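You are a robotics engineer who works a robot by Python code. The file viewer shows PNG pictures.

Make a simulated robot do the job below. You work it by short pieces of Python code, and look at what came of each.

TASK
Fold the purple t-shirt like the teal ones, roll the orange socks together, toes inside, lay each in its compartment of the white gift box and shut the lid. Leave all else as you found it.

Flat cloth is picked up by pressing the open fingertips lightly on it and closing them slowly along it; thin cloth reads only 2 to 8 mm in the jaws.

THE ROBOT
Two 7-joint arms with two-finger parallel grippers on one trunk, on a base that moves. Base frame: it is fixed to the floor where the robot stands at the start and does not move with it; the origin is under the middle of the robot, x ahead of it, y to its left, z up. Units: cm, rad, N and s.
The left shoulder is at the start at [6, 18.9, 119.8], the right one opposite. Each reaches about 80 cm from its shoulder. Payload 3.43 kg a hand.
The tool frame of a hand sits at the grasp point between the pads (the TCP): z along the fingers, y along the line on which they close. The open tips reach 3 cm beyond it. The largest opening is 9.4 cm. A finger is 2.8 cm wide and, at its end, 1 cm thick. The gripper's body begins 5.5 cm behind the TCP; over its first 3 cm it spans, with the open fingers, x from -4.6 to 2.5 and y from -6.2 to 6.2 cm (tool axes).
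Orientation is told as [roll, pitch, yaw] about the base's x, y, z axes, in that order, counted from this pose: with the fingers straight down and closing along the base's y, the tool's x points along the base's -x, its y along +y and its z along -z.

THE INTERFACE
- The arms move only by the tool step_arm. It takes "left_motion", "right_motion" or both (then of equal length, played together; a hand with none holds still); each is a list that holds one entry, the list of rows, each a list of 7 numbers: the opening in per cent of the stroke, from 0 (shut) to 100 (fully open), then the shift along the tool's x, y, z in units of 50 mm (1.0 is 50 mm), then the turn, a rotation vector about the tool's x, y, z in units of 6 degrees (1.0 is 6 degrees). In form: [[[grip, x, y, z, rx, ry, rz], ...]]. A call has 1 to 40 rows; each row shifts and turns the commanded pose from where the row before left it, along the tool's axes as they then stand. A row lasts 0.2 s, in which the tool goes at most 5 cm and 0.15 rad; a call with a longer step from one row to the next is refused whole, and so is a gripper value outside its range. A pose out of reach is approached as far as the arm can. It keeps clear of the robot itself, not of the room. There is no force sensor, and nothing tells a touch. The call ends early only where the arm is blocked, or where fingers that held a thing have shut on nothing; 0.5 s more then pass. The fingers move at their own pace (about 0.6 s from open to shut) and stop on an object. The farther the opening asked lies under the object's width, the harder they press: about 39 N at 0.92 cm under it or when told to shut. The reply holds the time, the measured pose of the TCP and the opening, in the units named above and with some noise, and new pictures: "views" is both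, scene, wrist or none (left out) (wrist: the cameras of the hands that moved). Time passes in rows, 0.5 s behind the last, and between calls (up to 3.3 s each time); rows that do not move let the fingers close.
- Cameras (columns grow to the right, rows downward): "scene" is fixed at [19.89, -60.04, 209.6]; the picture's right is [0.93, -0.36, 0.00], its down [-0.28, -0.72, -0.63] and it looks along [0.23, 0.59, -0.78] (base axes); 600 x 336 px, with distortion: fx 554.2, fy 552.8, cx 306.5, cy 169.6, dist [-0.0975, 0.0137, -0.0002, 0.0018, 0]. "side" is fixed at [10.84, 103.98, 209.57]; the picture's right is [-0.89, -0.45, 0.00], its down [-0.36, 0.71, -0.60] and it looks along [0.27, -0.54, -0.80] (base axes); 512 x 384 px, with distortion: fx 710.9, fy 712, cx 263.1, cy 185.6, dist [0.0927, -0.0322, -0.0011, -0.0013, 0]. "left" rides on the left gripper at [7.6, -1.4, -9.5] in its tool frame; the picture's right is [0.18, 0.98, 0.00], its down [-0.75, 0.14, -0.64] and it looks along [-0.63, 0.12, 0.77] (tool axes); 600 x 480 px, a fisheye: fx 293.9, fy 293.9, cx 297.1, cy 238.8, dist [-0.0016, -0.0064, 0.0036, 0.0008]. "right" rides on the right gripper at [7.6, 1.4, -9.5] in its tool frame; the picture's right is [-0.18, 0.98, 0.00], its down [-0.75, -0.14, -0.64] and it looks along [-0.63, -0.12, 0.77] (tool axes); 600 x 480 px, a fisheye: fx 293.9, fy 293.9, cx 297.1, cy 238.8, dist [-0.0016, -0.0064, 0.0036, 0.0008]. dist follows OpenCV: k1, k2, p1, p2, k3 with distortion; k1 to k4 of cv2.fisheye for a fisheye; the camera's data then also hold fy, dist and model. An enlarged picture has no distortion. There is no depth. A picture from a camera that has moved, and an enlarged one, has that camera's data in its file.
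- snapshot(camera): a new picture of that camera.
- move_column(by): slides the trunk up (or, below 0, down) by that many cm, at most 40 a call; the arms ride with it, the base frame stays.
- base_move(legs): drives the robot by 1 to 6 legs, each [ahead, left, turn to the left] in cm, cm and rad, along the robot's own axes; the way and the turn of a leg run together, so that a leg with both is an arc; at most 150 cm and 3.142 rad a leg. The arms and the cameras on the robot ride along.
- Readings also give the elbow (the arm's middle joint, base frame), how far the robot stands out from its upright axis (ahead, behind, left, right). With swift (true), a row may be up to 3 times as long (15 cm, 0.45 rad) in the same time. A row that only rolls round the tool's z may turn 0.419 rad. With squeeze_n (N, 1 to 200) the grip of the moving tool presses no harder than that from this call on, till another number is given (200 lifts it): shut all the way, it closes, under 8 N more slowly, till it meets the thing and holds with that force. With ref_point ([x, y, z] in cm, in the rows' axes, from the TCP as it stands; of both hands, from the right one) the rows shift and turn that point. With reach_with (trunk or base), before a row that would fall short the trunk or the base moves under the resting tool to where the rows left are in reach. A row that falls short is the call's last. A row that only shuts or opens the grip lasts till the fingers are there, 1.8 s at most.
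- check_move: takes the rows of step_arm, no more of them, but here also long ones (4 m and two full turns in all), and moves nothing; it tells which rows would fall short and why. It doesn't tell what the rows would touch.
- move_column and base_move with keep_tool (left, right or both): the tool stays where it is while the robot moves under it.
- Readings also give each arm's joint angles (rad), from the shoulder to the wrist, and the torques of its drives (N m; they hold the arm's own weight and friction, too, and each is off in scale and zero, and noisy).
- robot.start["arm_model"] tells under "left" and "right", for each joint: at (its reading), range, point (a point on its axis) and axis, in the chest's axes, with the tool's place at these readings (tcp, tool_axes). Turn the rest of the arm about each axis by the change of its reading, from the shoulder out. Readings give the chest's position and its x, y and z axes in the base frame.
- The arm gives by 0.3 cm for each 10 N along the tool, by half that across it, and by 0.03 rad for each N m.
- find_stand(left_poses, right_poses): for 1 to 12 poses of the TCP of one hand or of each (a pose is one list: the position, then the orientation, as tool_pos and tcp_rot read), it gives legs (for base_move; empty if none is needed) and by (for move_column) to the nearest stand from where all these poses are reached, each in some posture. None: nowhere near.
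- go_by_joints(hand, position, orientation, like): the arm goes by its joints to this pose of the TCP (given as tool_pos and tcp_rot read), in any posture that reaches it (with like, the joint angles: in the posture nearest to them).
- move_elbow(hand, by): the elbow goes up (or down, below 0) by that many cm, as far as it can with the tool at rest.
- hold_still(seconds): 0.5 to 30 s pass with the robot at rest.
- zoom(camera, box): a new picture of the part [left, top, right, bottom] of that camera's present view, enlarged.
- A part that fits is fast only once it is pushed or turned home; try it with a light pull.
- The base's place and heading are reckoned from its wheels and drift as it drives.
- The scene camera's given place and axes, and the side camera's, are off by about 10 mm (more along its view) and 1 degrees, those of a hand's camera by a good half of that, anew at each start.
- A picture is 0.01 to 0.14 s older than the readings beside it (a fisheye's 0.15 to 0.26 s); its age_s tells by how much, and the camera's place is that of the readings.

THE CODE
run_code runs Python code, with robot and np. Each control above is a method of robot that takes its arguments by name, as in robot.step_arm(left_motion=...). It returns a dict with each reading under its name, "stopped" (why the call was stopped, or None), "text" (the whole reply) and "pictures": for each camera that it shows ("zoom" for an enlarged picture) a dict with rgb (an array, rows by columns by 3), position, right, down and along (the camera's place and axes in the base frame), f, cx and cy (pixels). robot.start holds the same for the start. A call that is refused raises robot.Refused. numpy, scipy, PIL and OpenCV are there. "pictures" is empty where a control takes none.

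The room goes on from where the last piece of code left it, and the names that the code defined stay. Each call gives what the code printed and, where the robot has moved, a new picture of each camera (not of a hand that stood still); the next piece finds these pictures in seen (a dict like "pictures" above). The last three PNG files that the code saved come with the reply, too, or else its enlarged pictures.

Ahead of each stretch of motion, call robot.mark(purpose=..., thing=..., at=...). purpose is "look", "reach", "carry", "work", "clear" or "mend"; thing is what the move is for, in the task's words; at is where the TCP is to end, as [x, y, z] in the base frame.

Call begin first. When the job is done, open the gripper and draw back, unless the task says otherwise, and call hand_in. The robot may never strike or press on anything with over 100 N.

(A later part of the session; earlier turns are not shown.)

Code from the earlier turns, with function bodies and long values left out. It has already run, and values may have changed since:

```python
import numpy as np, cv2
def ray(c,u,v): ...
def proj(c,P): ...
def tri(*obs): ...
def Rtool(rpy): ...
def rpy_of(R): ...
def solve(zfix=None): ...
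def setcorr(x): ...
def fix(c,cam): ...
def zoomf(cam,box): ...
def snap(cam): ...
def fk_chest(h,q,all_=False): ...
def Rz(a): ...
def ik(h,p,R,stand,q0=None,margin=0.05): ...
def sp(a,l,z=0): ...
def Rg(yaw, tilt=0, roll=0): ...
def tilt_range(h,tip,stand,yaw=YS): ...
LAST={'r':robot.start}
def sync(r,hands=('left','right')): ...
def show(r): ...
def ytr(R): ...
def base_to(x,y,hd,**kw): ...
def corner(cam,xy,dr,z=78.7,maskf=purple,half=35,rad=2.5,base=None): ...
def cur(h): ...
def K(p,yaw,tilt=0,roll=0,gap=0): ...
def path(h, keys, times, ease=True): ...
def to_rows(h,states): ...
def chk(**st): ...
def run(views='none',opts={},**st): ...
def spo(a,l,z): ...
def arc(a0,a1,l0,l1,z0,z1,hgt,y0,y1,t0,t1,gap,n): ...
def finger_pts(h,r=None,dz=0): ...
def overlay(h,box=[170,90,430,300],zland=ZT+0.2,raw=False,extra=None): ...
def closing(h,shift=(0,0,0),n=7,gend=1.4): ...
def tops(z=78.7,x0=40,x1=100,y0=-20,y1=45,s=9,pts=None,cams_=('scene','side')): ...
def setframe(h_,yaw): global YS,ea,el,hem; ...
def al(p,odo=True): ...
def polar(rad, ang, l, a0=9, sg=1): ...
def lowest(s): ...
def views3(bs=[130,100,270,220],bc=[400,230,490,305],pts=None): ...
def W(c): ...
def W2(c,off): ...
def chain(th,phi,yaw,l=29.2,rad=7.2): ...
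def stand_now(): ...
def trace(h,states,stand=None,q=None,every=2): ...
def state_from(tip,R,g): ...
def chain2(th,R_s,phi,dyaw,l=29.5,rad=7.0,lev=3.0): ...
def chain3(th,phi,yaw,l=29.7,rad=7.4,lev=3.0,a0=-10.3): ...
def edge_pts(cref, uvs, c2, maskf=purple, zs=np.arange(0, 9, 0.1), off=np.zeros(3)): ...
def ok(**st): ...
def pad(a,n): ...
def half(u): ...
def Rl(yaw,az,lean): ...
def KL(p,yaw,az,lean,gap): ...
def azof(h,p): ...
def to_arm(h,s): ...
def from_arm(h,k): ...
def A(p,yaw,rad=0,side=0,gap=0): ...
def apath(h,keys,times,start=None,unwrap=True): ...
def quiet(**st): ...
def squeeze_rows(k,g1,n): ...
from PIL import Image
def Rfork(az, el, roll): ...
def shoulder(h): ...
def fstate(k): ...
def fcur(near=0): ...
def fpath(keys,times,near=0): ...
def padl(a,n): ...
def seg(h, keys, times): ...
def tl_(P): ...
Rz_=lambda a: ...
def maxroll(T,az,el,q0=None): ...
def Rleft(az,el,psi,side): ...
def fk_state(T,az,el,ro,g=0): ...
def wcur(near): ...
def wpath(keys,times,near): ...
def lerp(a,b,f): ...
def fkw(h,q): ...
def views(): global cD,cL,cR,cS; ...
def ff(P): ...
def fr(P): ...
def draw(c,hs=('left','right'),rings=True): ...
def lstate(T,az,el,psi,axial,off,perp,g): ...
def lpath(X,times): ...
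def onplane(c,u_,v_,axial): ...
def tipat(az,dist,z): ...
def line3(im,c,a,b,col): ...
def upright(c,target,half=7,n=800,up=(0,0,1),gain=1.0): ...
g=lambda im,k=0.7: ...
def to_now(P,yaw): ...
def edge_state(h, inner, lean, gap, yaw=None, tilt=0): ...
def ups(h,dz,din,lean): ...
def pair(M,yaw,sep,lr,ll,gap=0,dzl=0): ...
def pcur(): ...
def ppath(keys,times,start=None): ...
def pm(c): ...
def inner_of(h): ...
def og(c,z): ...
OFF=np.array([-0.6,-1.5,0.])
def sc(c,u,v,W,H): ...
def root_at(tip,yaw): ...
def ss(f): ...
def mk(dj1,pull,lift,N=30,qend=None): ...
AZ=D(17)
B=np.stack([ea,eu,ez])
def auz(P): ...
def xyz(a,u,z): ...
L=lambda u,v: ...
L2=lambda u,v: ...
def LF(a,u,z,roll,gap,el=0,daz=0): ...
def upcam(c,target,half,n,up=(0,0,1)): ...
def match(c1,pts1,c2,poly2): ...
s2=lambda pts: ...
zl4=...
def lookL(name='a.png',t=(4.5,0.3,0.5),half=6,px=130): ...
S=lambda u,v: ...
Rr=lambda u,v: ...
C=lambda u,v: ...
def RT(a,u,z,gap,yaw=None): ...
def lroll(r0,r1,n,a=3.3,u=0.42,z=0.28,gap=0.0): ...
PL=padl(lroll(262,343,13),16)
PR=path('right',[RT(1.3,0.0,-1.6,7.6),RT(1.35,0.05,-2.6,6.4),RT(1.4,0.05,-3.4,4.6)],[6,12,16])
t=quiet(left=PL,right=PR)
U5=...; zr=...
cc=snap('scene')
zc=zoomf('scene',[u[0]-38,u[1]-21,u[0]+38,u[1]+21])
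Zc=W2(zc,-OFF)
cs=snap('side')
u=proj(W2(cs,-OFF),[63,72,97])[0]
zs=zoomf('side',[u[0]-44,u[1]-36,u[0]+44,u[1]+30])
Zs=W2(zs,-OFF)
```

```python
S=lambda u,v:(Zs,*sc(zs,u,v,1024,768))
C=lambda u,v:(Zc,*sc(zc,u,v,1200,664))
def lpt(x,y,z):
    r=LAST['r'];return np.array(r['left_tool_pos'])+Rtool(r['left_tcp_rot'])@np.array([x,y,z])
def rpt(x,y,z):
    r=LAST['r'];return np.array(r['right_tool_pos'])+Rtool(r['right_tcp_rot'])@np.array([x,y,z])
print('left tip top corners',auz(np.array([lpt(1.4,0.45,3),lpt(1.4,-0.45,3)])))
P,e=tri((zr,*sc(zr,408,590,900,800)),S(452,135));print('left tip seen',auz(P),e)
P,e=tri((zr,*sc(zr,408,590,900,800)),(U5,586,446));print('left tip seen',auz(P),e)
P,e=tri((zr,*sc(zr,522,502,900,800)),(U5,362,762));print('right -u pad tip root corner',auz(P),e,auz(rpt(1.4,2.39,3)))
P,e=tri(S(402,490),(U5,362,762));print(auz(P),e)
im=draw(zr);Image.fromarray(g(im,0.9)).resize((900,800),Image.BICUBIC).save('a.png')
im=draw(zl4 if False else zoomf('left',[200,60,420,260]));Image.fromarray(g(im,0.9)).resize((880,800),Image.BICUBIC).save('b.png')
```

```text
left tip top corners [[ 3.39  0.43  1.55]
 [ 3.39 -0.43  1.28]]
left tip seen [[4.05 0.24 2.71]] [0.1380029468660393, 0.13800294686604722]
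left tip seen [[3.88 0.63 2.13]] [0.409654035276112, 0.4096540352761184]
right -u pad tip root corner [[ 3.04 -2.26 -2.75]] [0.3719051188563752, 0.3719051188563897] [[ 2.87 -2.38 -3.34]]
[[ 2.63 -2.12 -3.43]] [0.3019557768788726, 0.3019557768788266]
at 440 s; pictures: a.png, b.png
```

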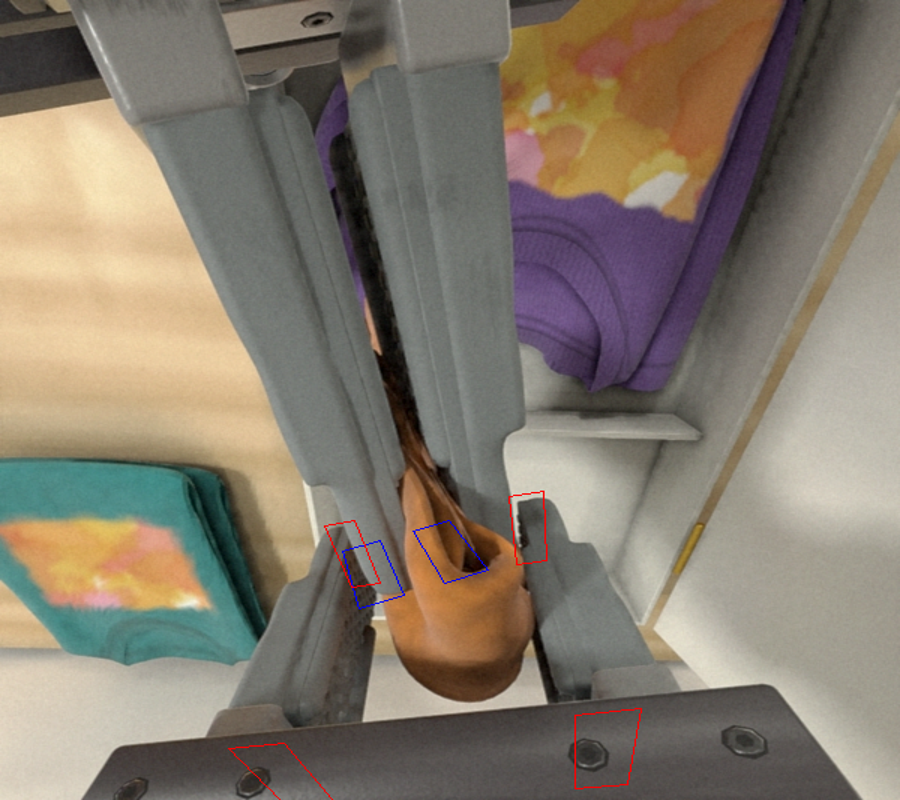

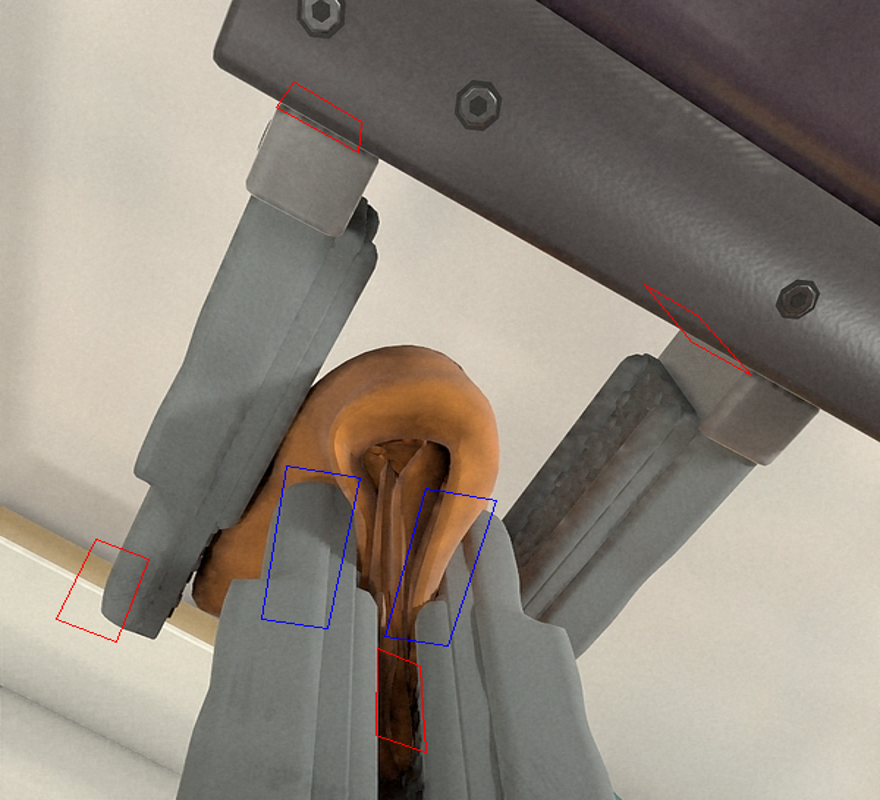

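```python
PR=path('right',[RT(1.55,0.05,-3.4,1.6)],[5]);k=PR[-1].copy();k[6]=0;PR=np.vstack([PR,k,k,k])
PL=padl(lroll(343,349,4),len(PR))
t=quiet(left=PL,right=PR);print(t)
r=run(left=PL,right=PR)
print(r['right_finger_gap'])
zr=zoomf('right',[120,0,480,320]);Image.fromarray(g(zr['rgb'],0.9)).resize((900,800),Image.BICUBIC).save('b.png')
U5=lookL(t=(2.5,0.3,0.8),half=7,px=170)
cc=snap('scene');u=proj(W2(cc,-OFF),[64,71,97])[0]
zc=zoomf('scene',[u[0]-42,u[1]-23,u[0]+42,u[1]+24]);Image.fromarray(g(zc['rgb'],0.8)).resize((1200,664),Image.BICUBIC).save('c.png');Zc=W2(zc,-OFF)
```

```text
every row is in reach
t 442.7 stopped None base [23.49, 40.22, 0.932]
  left tip [ 63.84  70.82 101.05] ytr [-74.6  -79.13  88.58] gap 0.91 err [-0.09 -0.07 -0.19] q [-0.69  0.97  0.37  1.89  0.05 -1.67 -2.95] tq [  1.65 -13.43  -7.5   -3.53   0.91  -1.07   0.19]
  right tip [65.41 71.75 97.64] ytr [17.13 -0.11 -0.17] gap 1.22 err [-0.08  0.    0.07] q [-0.09  0.48  0.57  1.32 -0.    0.77  0.72] tq [  1.39 -10.99 -11.39  -2.48   0.05   1.22  -0.06]
1.22
at 443 s; pictures: scene, right, left, side, b.png, a.png, c.png
```

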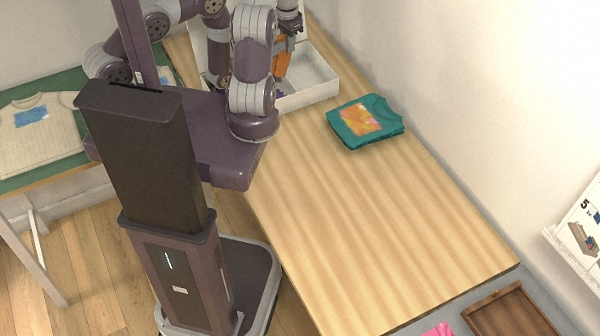

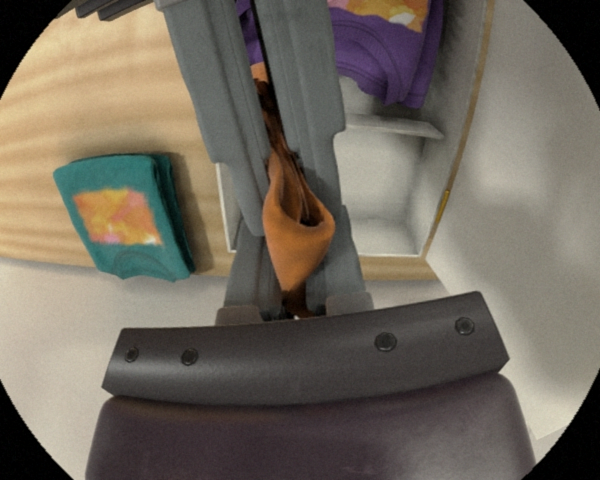

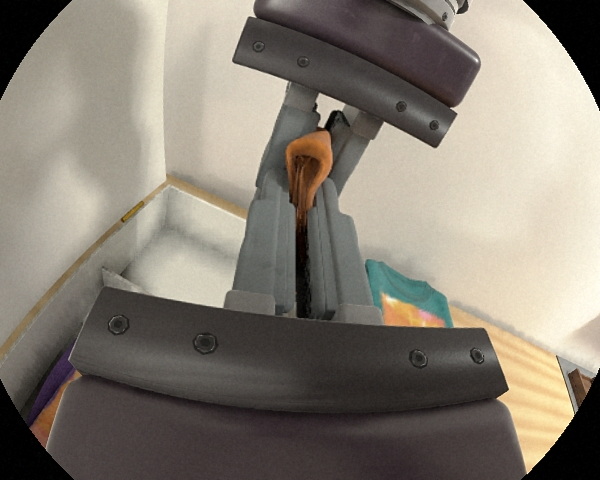

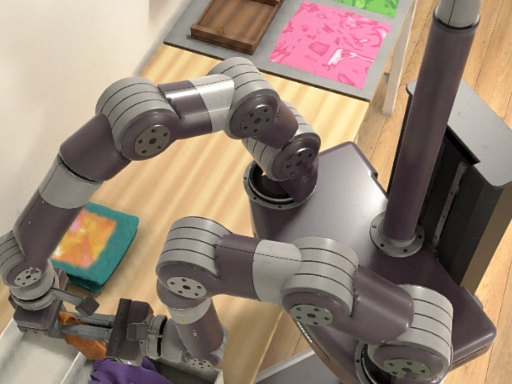

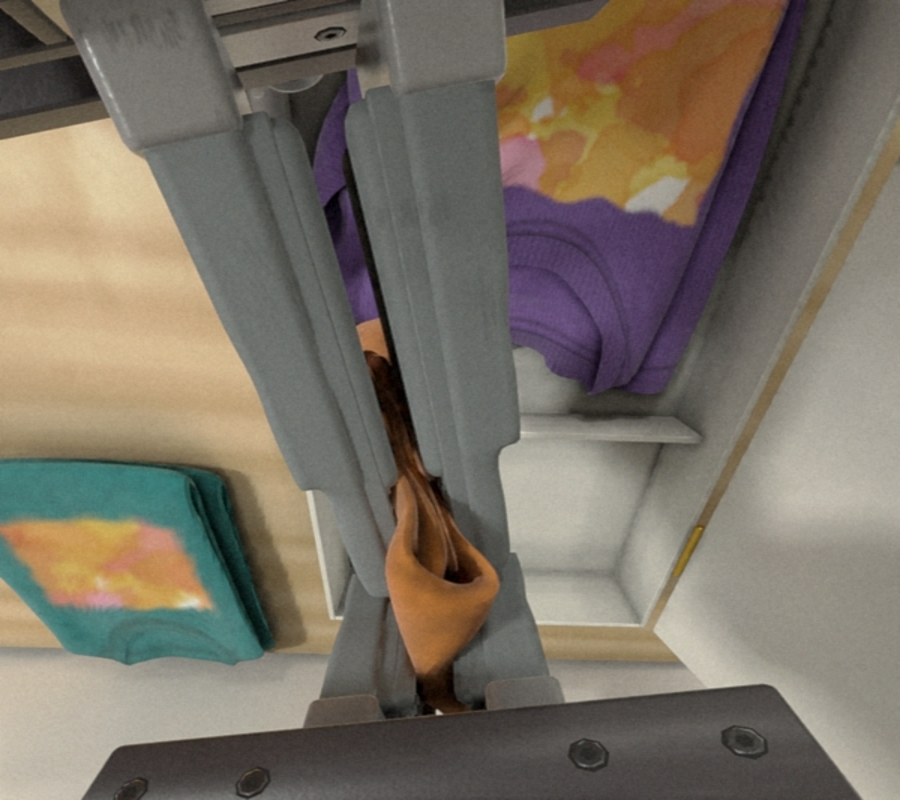

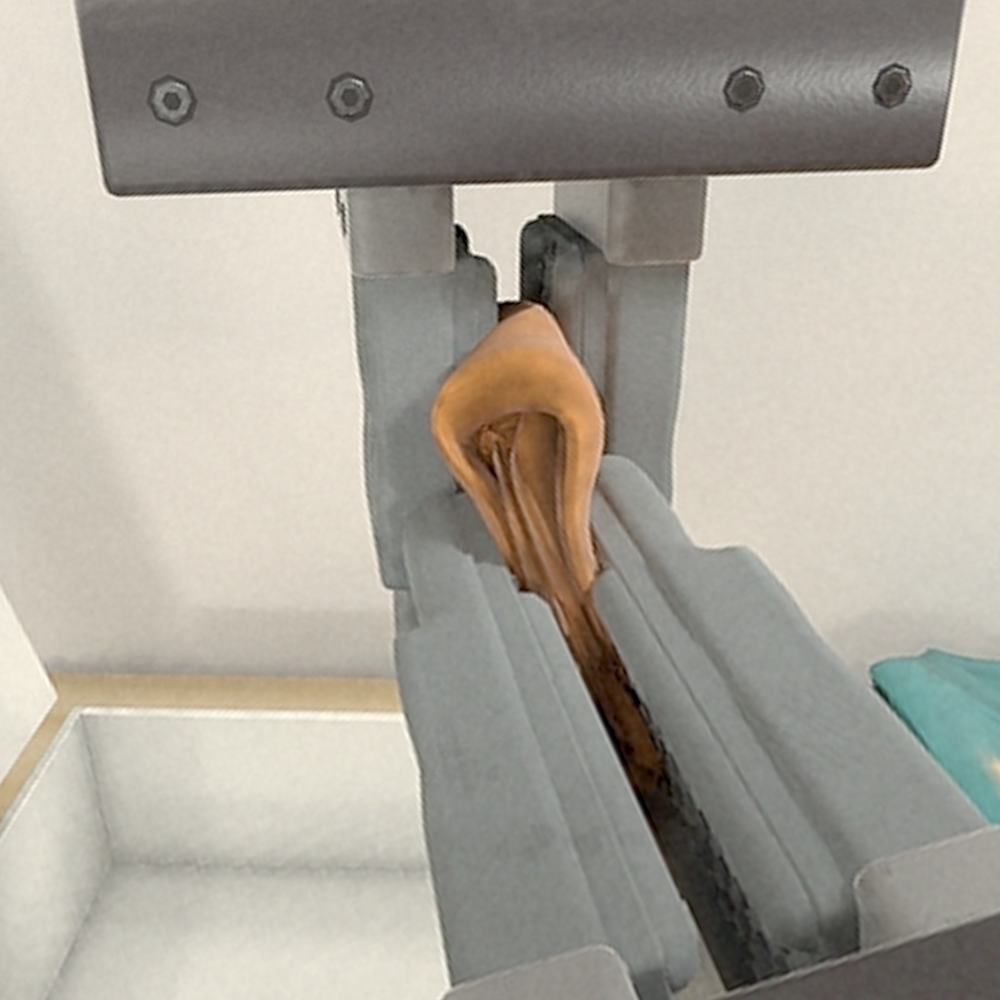

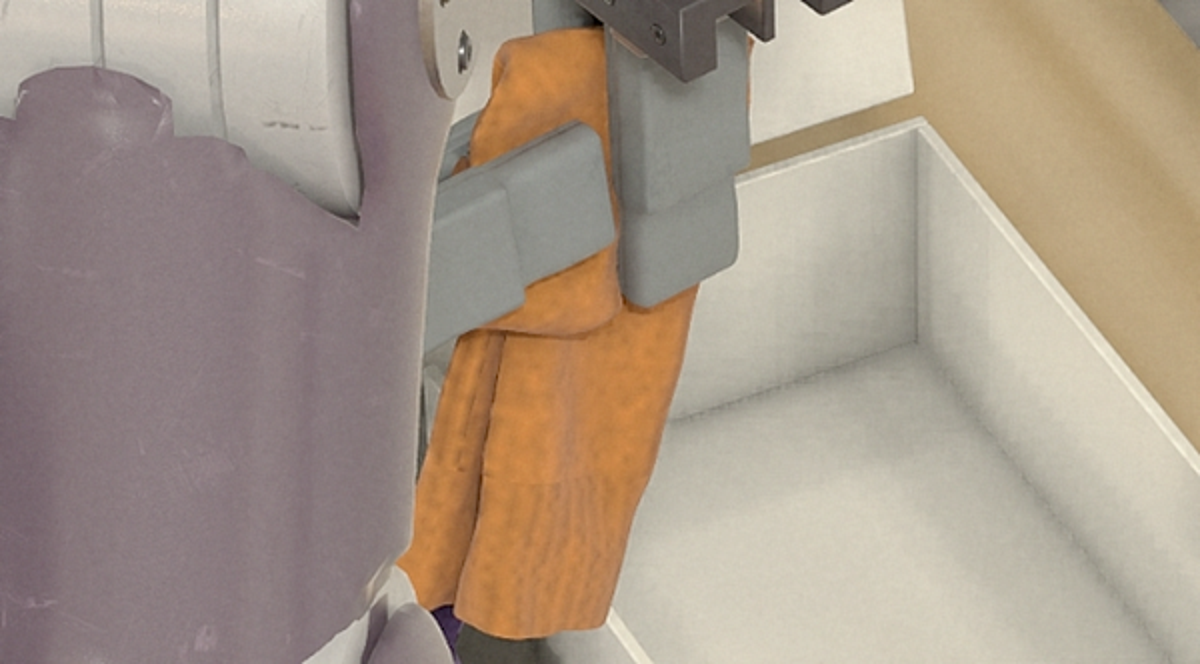

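```python
A=seg('left',[LF(3.4,0.42,0.28,349,3.0),LF(6.5,0.42,0.28,347,3.6),LF(9.3,0.42,0.28,336,3.8)],[3,6,9])
n=22;t_=np.arange(1,n+1)/n
Bk=[LF(9.3+0.7*np.sin(np.pi*k),0.42,0.28-0.3*k,336-160*k,3.8+1.0*k) for k in (0.85*t_+0.15*ss(t_))]
PL=A+Bk
t=quiet(left=PL);print(t)
if 'every' in t:
    r=run(left=PL)
    U5=lookL(t=(4,0.3,-1.5),half=8,px=150)
    zr=zoomf('right',[120,0,480,320]);Image.fromarray(g(zr['rgb'],0.9)).resize((900,800),Image.BICUBIC).save('b.png')
    cc=snap('scene');u=proj(W2(cc,-OFF),[64,71,97])[0]
    zc=zoomf('scene',[u[0]-42,u[1]-23,u[0]+42,u[1]+24]);Image.fromarray(g(zc['rgb'],0.8)).resize((1200,664),Image.BICUBIC).save('c.png');Zc=W2(zc,-OFF)
```

```text
every row is in reach
t 449.7 stopped None base [23.49, 40.22, 0.932]
  left tip [ 58.13  69.16 100.8 ] ytr [105.08  85.77 -88.18] gap 4.77 err [-0.06  0.03 -0.14] q [-0.7   0.92  0.53  1.99  0.07 -1.86  0.09] tq [ -0.62 -12.3   -6.39  -1.98  -0.15  -1.13   0.12]
  right tip [65.38 71.71 97.64] ytr [17.19 -0.17  0.06] gap 1.18 err [-0.1  -0.05  0.07] q [-0.09  0.47  0.6   1.31  0.    0.76  0.72] tq [  0.5  -11.3  -12.92  -3.57   0.32   0.14  -0.02]
at 450 s; pictures: scene, left, side, a.png, b.png, c.png
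```

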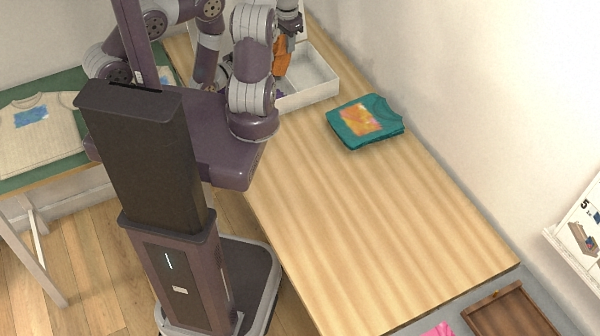

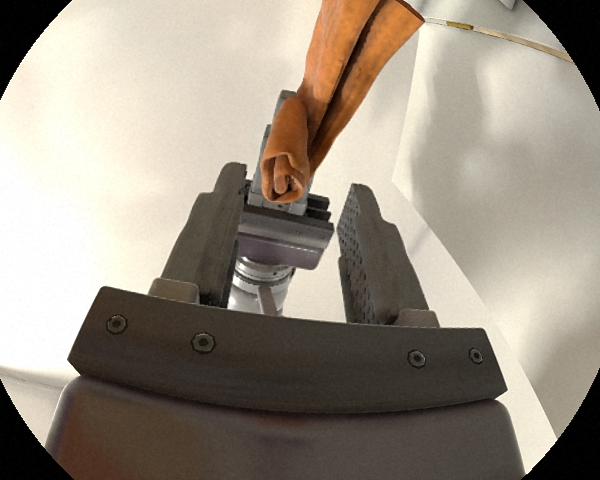

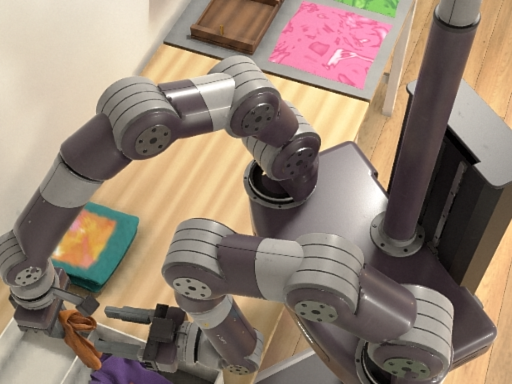

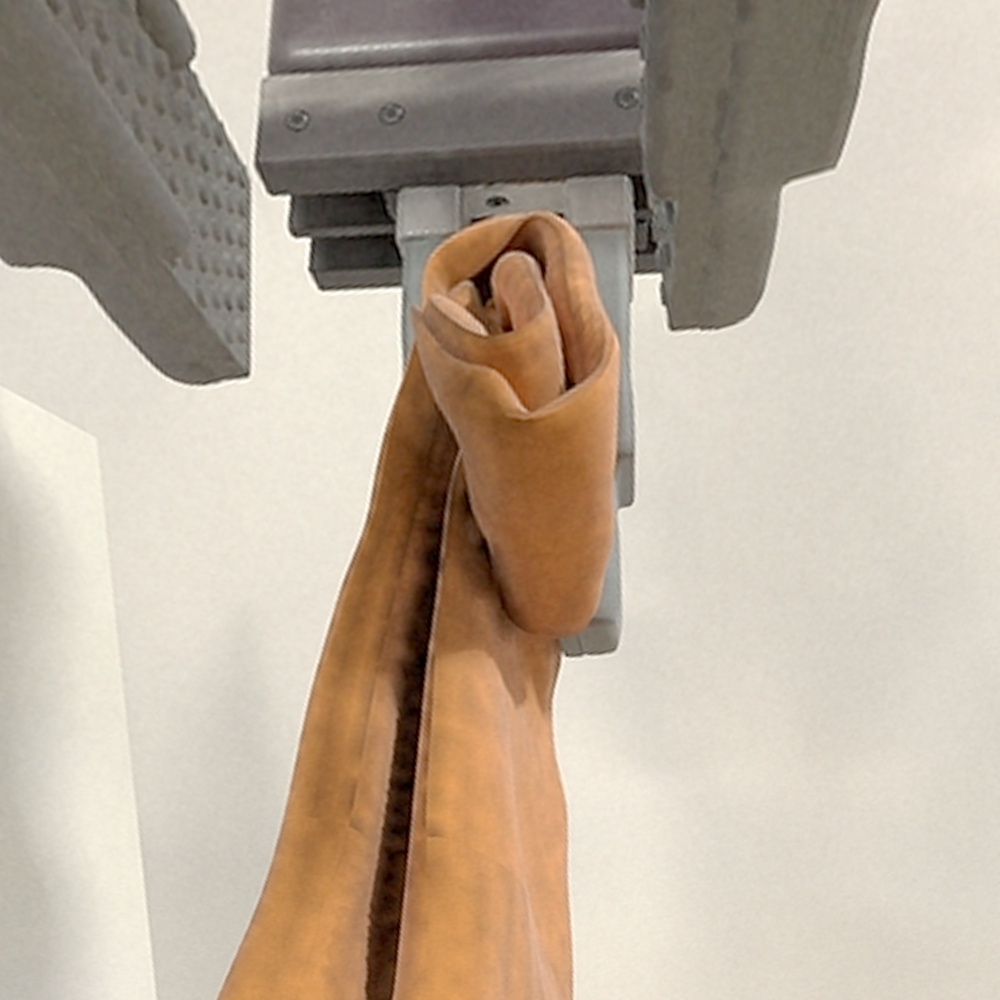

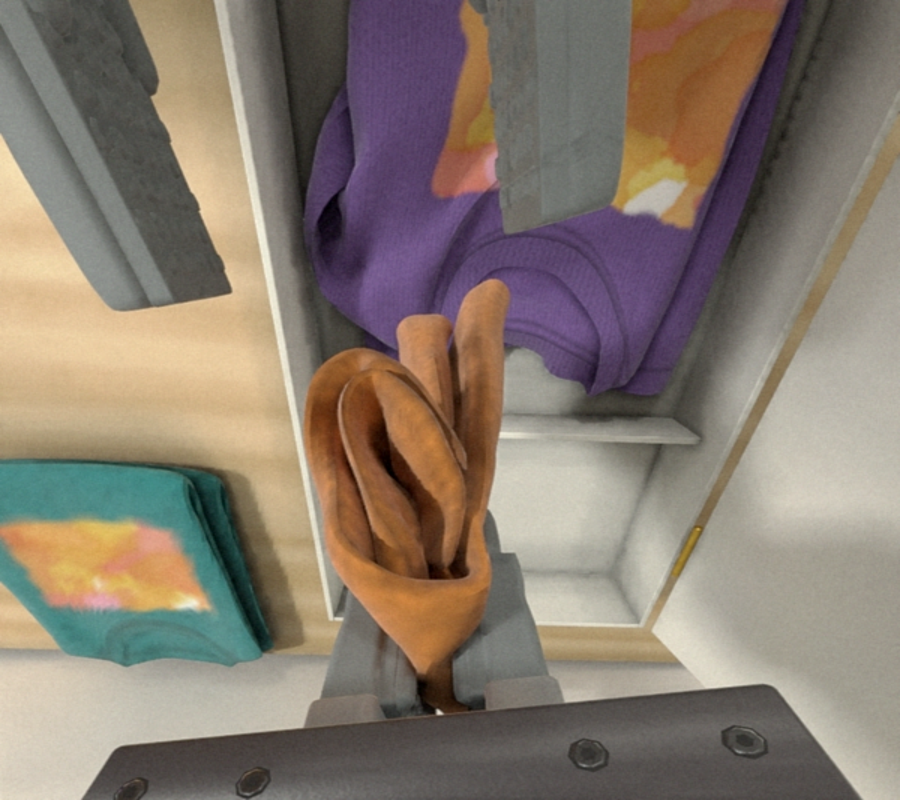

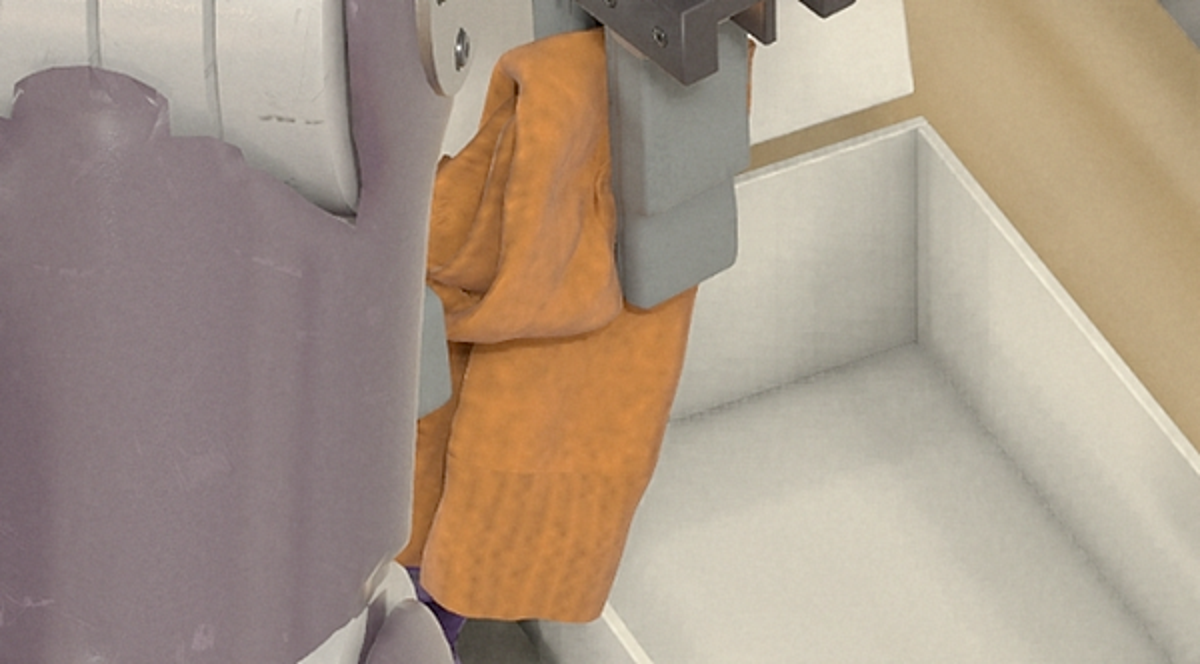

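```python
def ona(c,u,v,a):
    o,d=ray(c,u,v);o2=auz(o)[0];d2=B@d;return o2+d2*(a-o2[0])/d2[0]
for p,a in [((415,310),6.2),((617,350),6.3),((525,415),8),((555,632),3.2),((400,390),5.5),((375,500),5.8)]: print(p,ona(U5,*p,a))
A=seg('left',[LF(7.5,0.6,0.05,174,5.2),LF(4.0,0.55,0.1,172,5.0),LF(3.55,0.45,0.1,172,3.6),LF(3.55,0.42,0.1,172,1.4)],[3,7,9,12])
A+= [LF(3.55,0.42,0.1+0.01*i,172,0.0) for i in range(1,4)]
t=quiet(left=A);print(t)
if 'every' in t:
    r=run(left=A)
    U5=lookL(t=(4,0.3,-1.0),half=7,px=170)
    zr=zoomf('right',[120,0,480,320]);Image.fromarray(g(zr['rgb'],0.9)).resize((900,800),Image.BICUBIC).save('b.png')
```

```text
(415, 310) [ 6.2  -0.73  0.79]
(617, 350) [ 6.3   2.24 -0.07]
(525, 415) [ 8.    1.05 -1.73]
(555, 632) [ 3.2   1.11 -3.51]
(400, 390) [ 5.5  -1.07 -0.19]
(375, 500) [ 5.8  -1.33 -2.05]
every row is in reach
t 453.6 stopped None base [23.49, 40.22, 0.932]
  left tip [ 63.62  70.79 100.92] ytr [105.6   82.22 -88.81] gap 0.94 err [-0.07 -0.02 -0.17] q [-0.69  0.95  0.43  1.85  0.05 -1.67  0.14] tq [  1.12 -13.49  -7.46  -3.08   0.44  -1.03   0.14]
  right tip [65.4  71.77 97.63] ytr [17.13 -0.11  0.  ] gap 1.18 err [-0.08  0.01  0.06] q [-0.09  0.47  0.6   1.31  0.    0.77  0.72] tq [  1.11 -10.61 -12.22  -3.13   0.1    1.01  -0.03]
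at 455 s; pictures: scene, left, side, a.png, b.png
```

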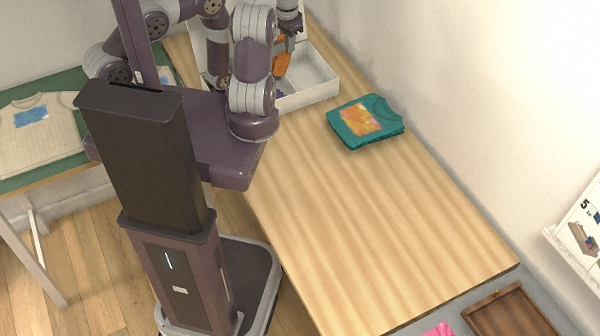

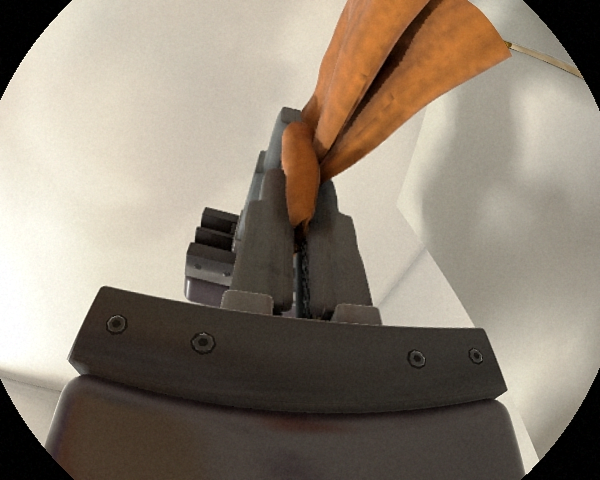

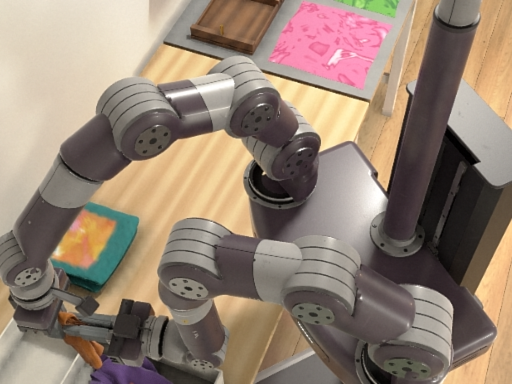

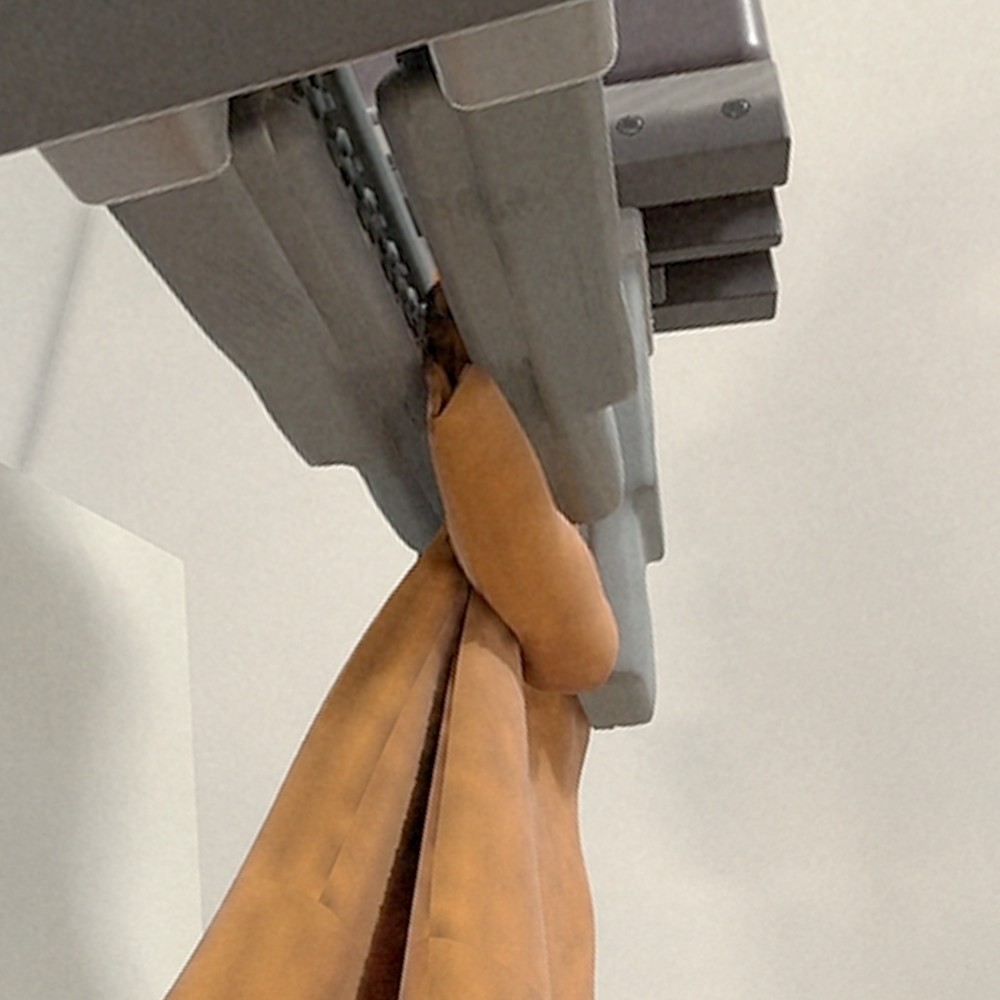

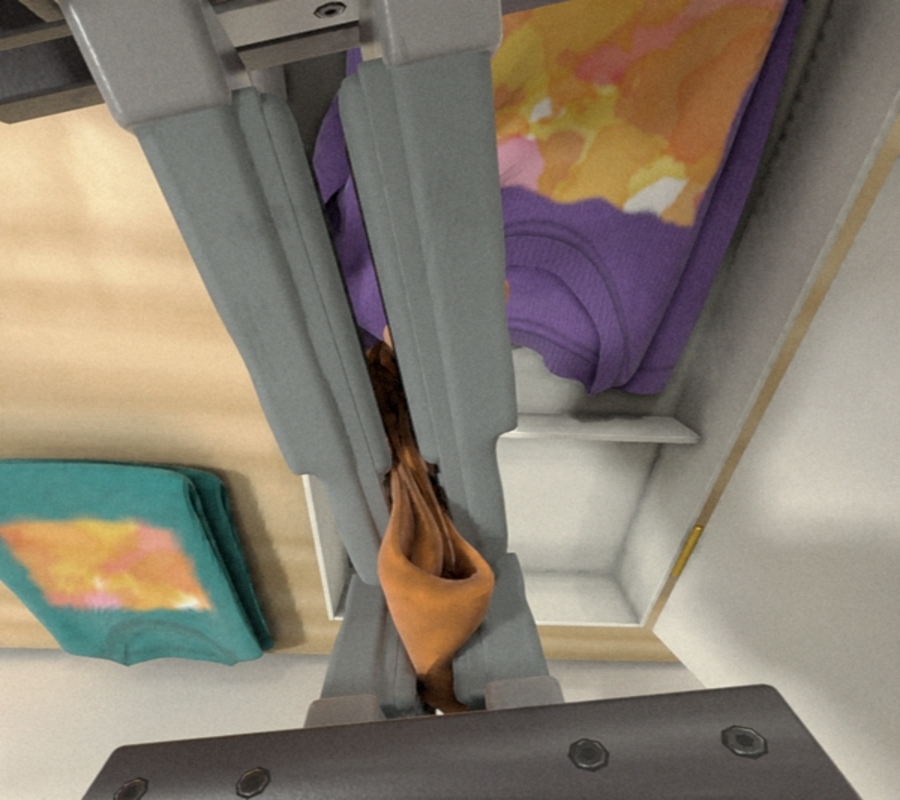

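```python
N=29
PR=path('right',[RT(1.5,0.05,-3.2,6.5),RT(1.3,0,0.0,9.2),RT(1.2,-0.2,2.2,9.2)],[3,8,14]);PR=pad(PR,N)
PL=[LF(3.55,0.42,0.13,172,0.0)]*4+lroll(172,350,N-4,a=3.55,u=0.42,z=0.13)
t=quiet(left=PL,right=PR);print(t)
if 'every' in t:
    r=run(left=PL,right=PR)
    U5=lookL(t=(2.5,-0.5,0.3),half=7,px=170)
    zr=zoomf('right',[120,0,480,320]);Image.fromarray(g(zr['rgb'],0.9)).resize((900,800),Image.BICUBIC).save('b.png')
    cs=snap('side');u=proj(W2(cs,-OFF),[64,73,100])[0]
    zs=zoomf('side',[u[0]-44,u[1]-36,u[0]+44,u[1]+30]);Image.fromarray(g(zs['rgb'],0.8)).resize((1024,768),Image.BICUBIC).save('c.png');Zs=W2(zs,-OFF)
```

```text
every row is in reach
t 461.4 stopped None base [23.49, 40.22, 0.932]
  left tip [ 63.61  70.9  100.96] ytr [-73.11 -79.98  89.78] gap 0.88 err [-0.08  0.08 -0.14] q [-0.69  0.93  0.47  1.83  0.05 -1.66 -2.96] tq [ -0.39 -12.9   -7.28  -3.38  -0.17  -1.25   0.  ]
  right tip [ 65.65  72.02 103.22] ytr [17.07  0.11  0.11] gap 9.04 err [-0.1  -0.09  0.05] q [-0.09  0.39  0.54  1.31  0.    0.9   0.72] tq [  0.42 -10.91 -13.13  -3.89   0.3    0.11  -0.03]
at 462 s; pictures: scene, right, left, side, a.png, b.png, c.png
```

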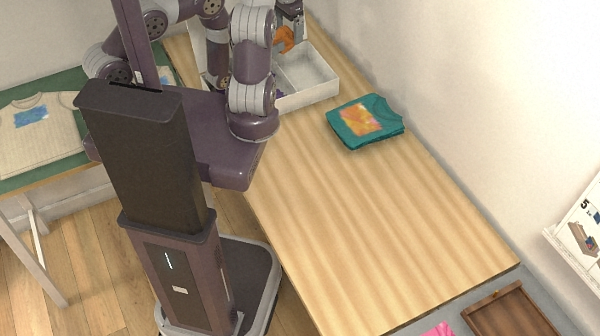

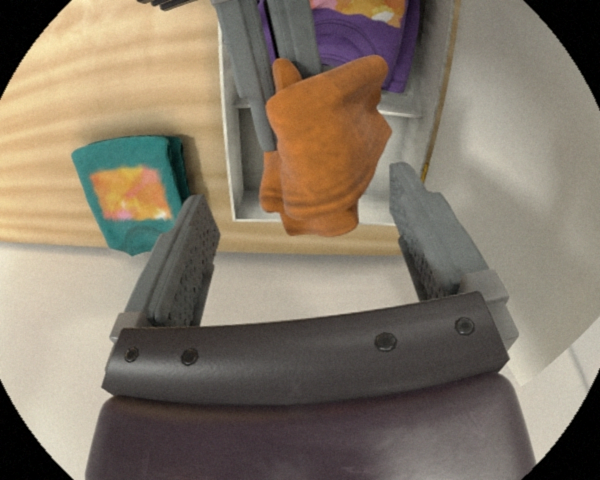

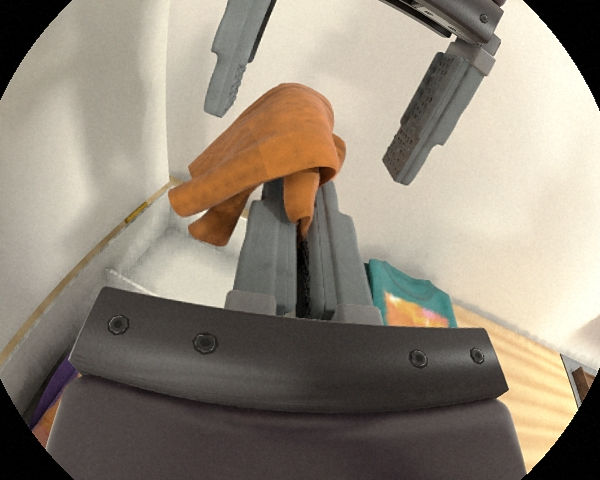

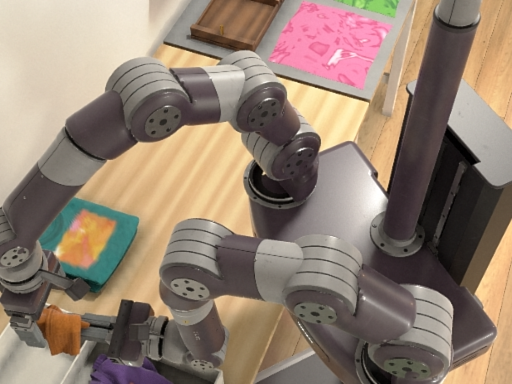

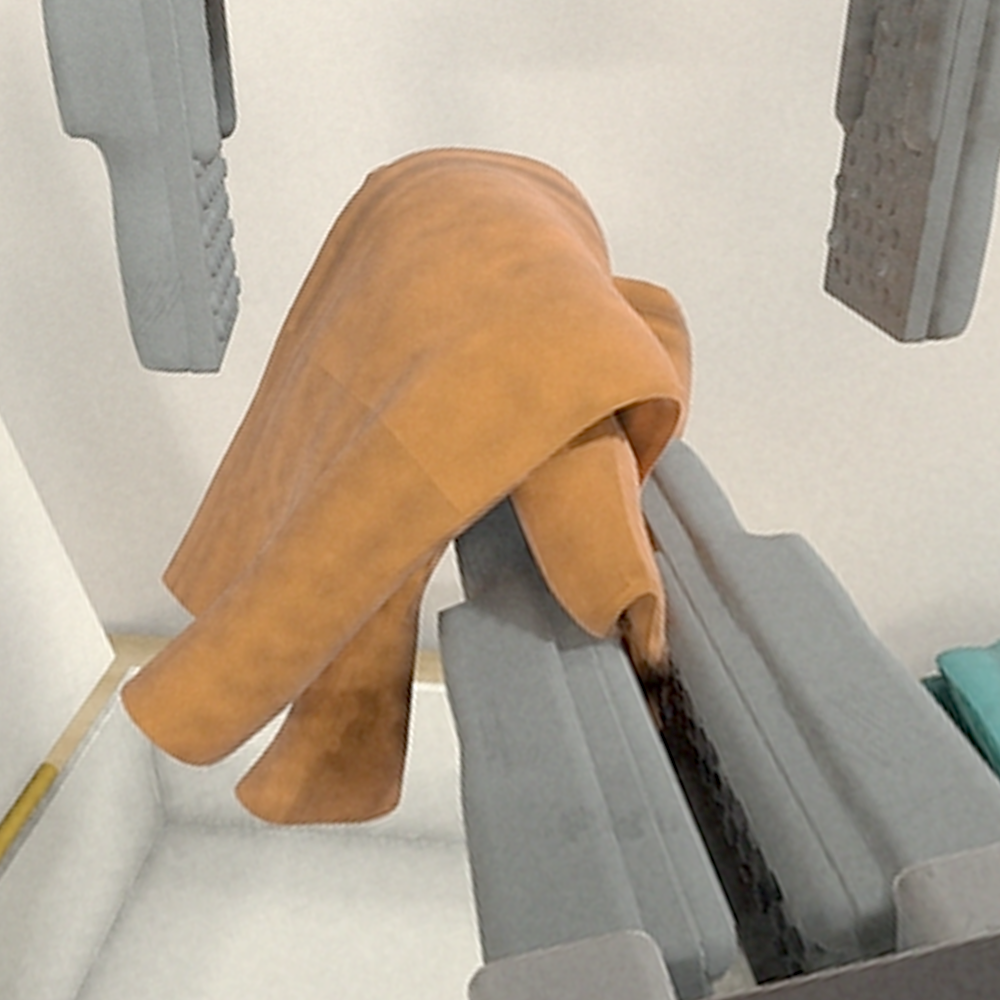

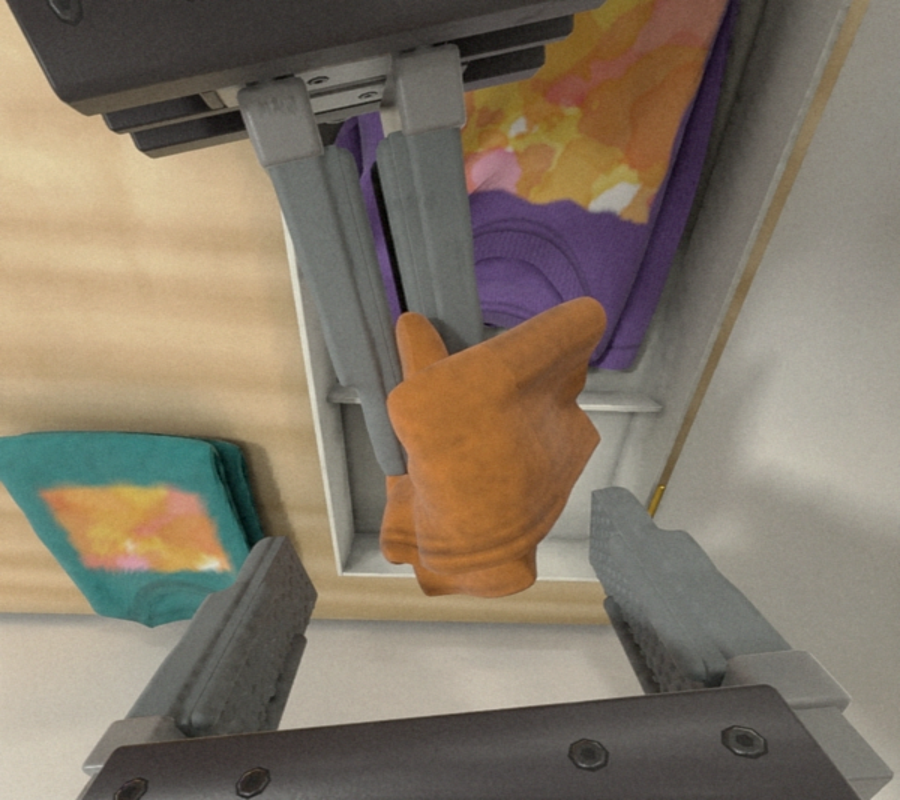

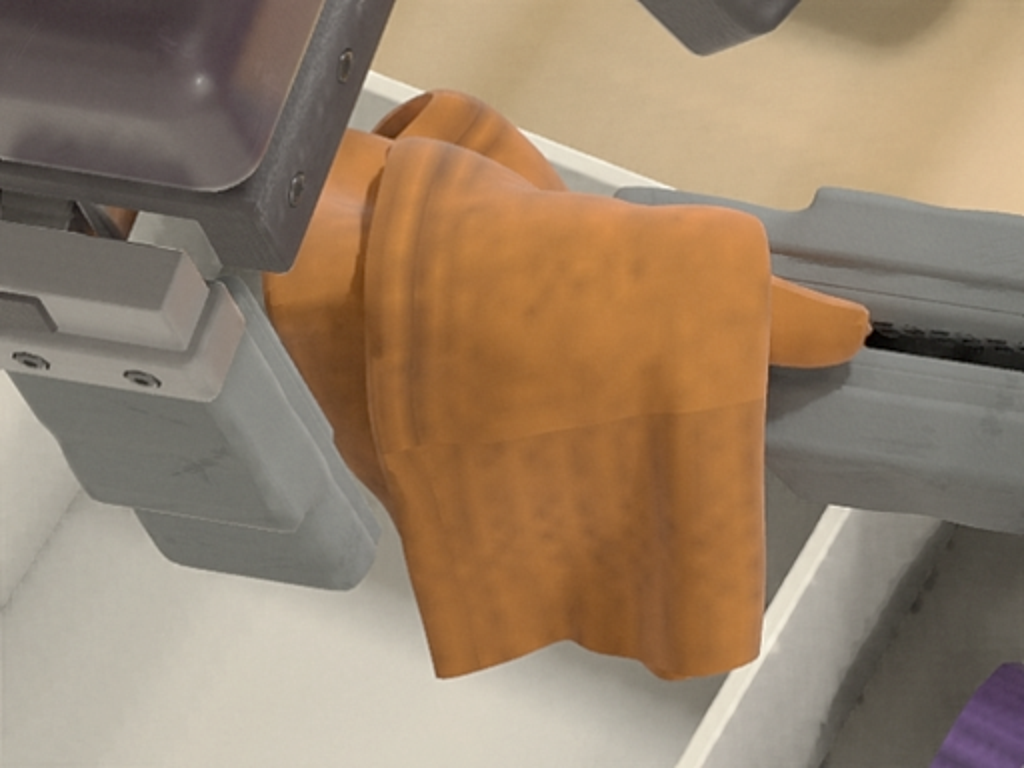

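```python
S=lambda u,v:(Zs,*sc(zs,u,v,1024,768))
Rr=lambda u,v:(zr,*sc(zr,u,v,900,800))
for n,obs in [('A cuff far',[(U5,165,578),S(440,677),Rr(598,438)]),('A cuff root',[(U5,125,700),S(690,678),Rr(598,305)]),('A top far',[S(395,145),Rr(425,560)]),('B top far',[S(265,290),Rr(533,580)]),('A top root',[S(762,225),Rr(392,395),(U5,675,402)]),('ply3 bulge',[S(435,92),Rr(383,552)])]:
    P,e=tri(*obs);print(n,auz(P)[0],np.round(e,2))
print(match(Zs,[sc(zs,u,v,1024,768) for u,v in [(368,250),(368,350),(382,450),(410,570)]],zr,[sc(zr,u,v,900,800) for u,v in [(420,565),(470,566),(520,553),(550,525),(575,480),(598,438)]]))
cc=snap('scene');u=proj(W2(cc,-OFF),[64,71,100])[0]
zc=zoomf('scene',[u[0]-34,u[1]-19,u[0]+34,u[1]+19]);Image.fromarray(g(zc['rgb'],0.8)).resize((1200,670),Image.BICUBIC).save('c.png');Zc=W2(zc,-OFF)
```

```text
A cuff far [ 3.14 -5.48 -0.34] [0.43 0.19 0.26]
A cuff root [ 7.07 -5.18  0.61] [0.44 0.27 0.31]
A top far [1.33 0.32 3.28] [0.06 0.06]
B top far [ 0.97 -2.69  4.72] [0.08 0.08]
A top root [6.7  0.2  3.35] [0.13 0.26 0.37]
ply3 bulge [0.94 1.89 1.73] [0.05 0.05]
[[ 2.12 -1.88  4.85  0.  ]
 [ 2.41 -3.07  4.3   0.  ]
 [ 2.58 -3.9   2.97  0.  ]
 [ 2.89 -4.85  1.26  0.  ]]
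at 462 s; pictures: c.png
```

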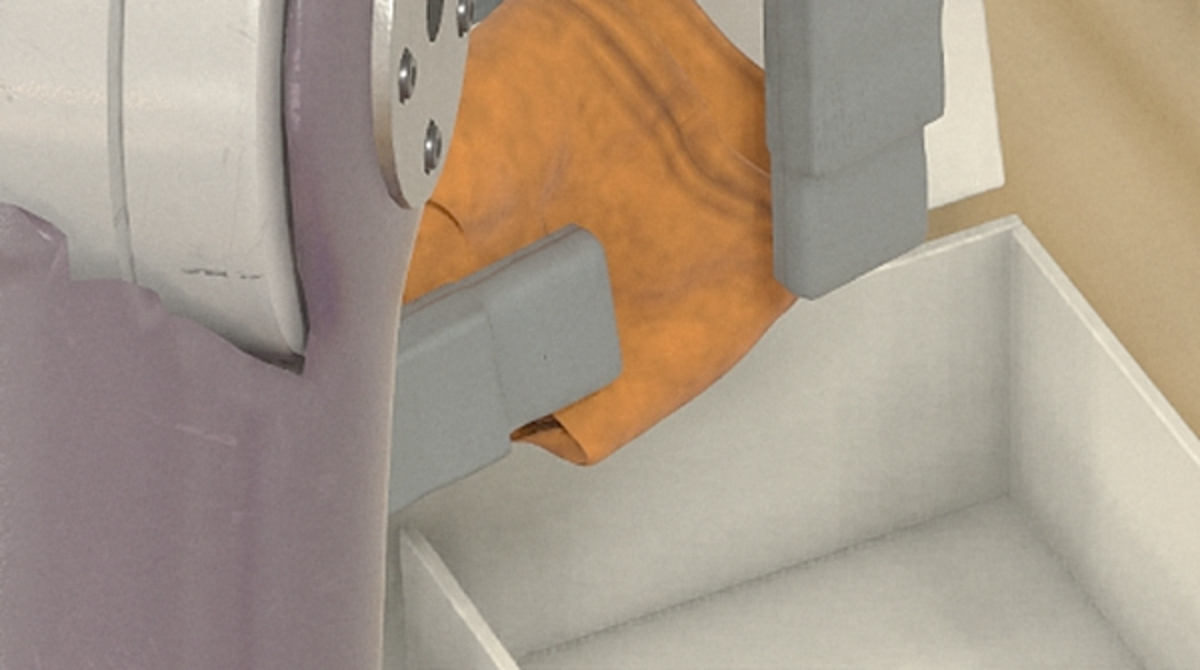

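```python
for n,obs in [('fold1 root',[S(868,318),Rr(410,315)]),('fold1 root L',[(U5,625,600),Rr(410,315)]),('fold1 under',[S(772,300),Rr(420,372)]),('fold1 under L',[(U5,590,430),Rr(420,372)]),
  ('left +u finger tip top',[S(620,190),Rr(403,474)]),('left +u finger step',[S(820,190),Rr(338,385)])]:
    P,e=tri(*obs);print(n,auz(P)[0],np.round(e,2))
print(auz(np.array([lpt(1.4,y,z) for y in (-1.9,-0.5,0.5,1.9) for z in (3,)])))
print(auz(np.array([rpt(x,y,3) for y in (-4.5,4.5) for x in (-1.4,1.4)])))
```

```text
fold1 root [ 8.2  -0.69  2.4 ] [0.11 0.11]
fold1 root L [ 8.17 -0.47  2.23] [0.29 0.29]
fold1 under [ 6.91 -0.7   2.6 ] [0.06 0.06]
fold1 under L [ 7.04 -0.54  3.31] [0.24 0.24]
left +u finger tip top [4.6  0.19 3.46] [0.06 0.06]
left +u finger step [6.73 1.51 1.57] [0.02 0.02]
[[ 3.61 -1.8   1.04]
 [ 3.6  -0.42  1.28]
 [ 3.6   0.57  1.45]
 [ 3.6   1.95  1.7 ]]
[[-0.09  4.35  2.24]
 [ 2.71  4.35  2.24]
 [-0.07 -4.65  2.26]
 [ 2.73 -4.65  2.26]]
at 462 s; pictures: none, as the robot has not moved
```

```python
PR=path('right',[RT(2.2,-0.1,5.2,8.4),RT(3.5,0.3,5.1,7.4),RT(3.5,0.6,3.7,6.0),RT(3.5,0.6,2.45,3.7),RT(3.5,0.3,2.35,2.9)],[4,7,11,15,17])
t=quiet(right=PR);print(t)
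robot.mark(purpose='mend',thing='orange socks',at=[float(v) for v in xyz(3.5,-0.4,5.3)])
if 'every' in t:
    r=run(right=PR)
    U5=lookL(t=(3.5,-0.5,1.5),half=6,px=150)
    zr=zoomf('right',[150,60,450,340]);Image.fromarray(g(zr['rgb'],0.8)).resize((900,840),Image.BICUBIC).save('b.png')
    cs=snap('side');u=proj(W2(cs,-OFF),[63,73,100])[0]
    zs=zoomf('side',[u[0]-44,u[1]-36,u[0]+44,u[1]+30]);Image.fromarray(g(zs['rgb'],0.8)).resize((1024,768),Image.BICUBIC).save('c.png');Zs=W2(zs,-OFF)
```

```text
every row is in reach
t 465.9 stopped None base [23.49, 40.22, 0.932]
  left tip [ 63.56  70.8  100.81] ytr [-74.48 -79.98  88.58] gap 0.88 err [-0.13 -0.01 -0.28] q [-0.69  0.93  0.47  1.83  0.05 -1.66 -2.96] tq [  0.57 -15.32  -9.02  -4.29   0.51  -1.9    0.06]
  right tip [ 63.61  71.06 103.52] ytr [16.9   0.17  0.29] gap 2.96 err [-0.09  0.09  0.2 ] q [-0.11  0.32  0.56  1.39  0.    0.86  0.75] tq [ 0.85 -8.95 -9.78 -2.4  -0.21  0.76 -0.03]
at 466 s; pictures: scene, right, side, a.png, b.png, c.png
```

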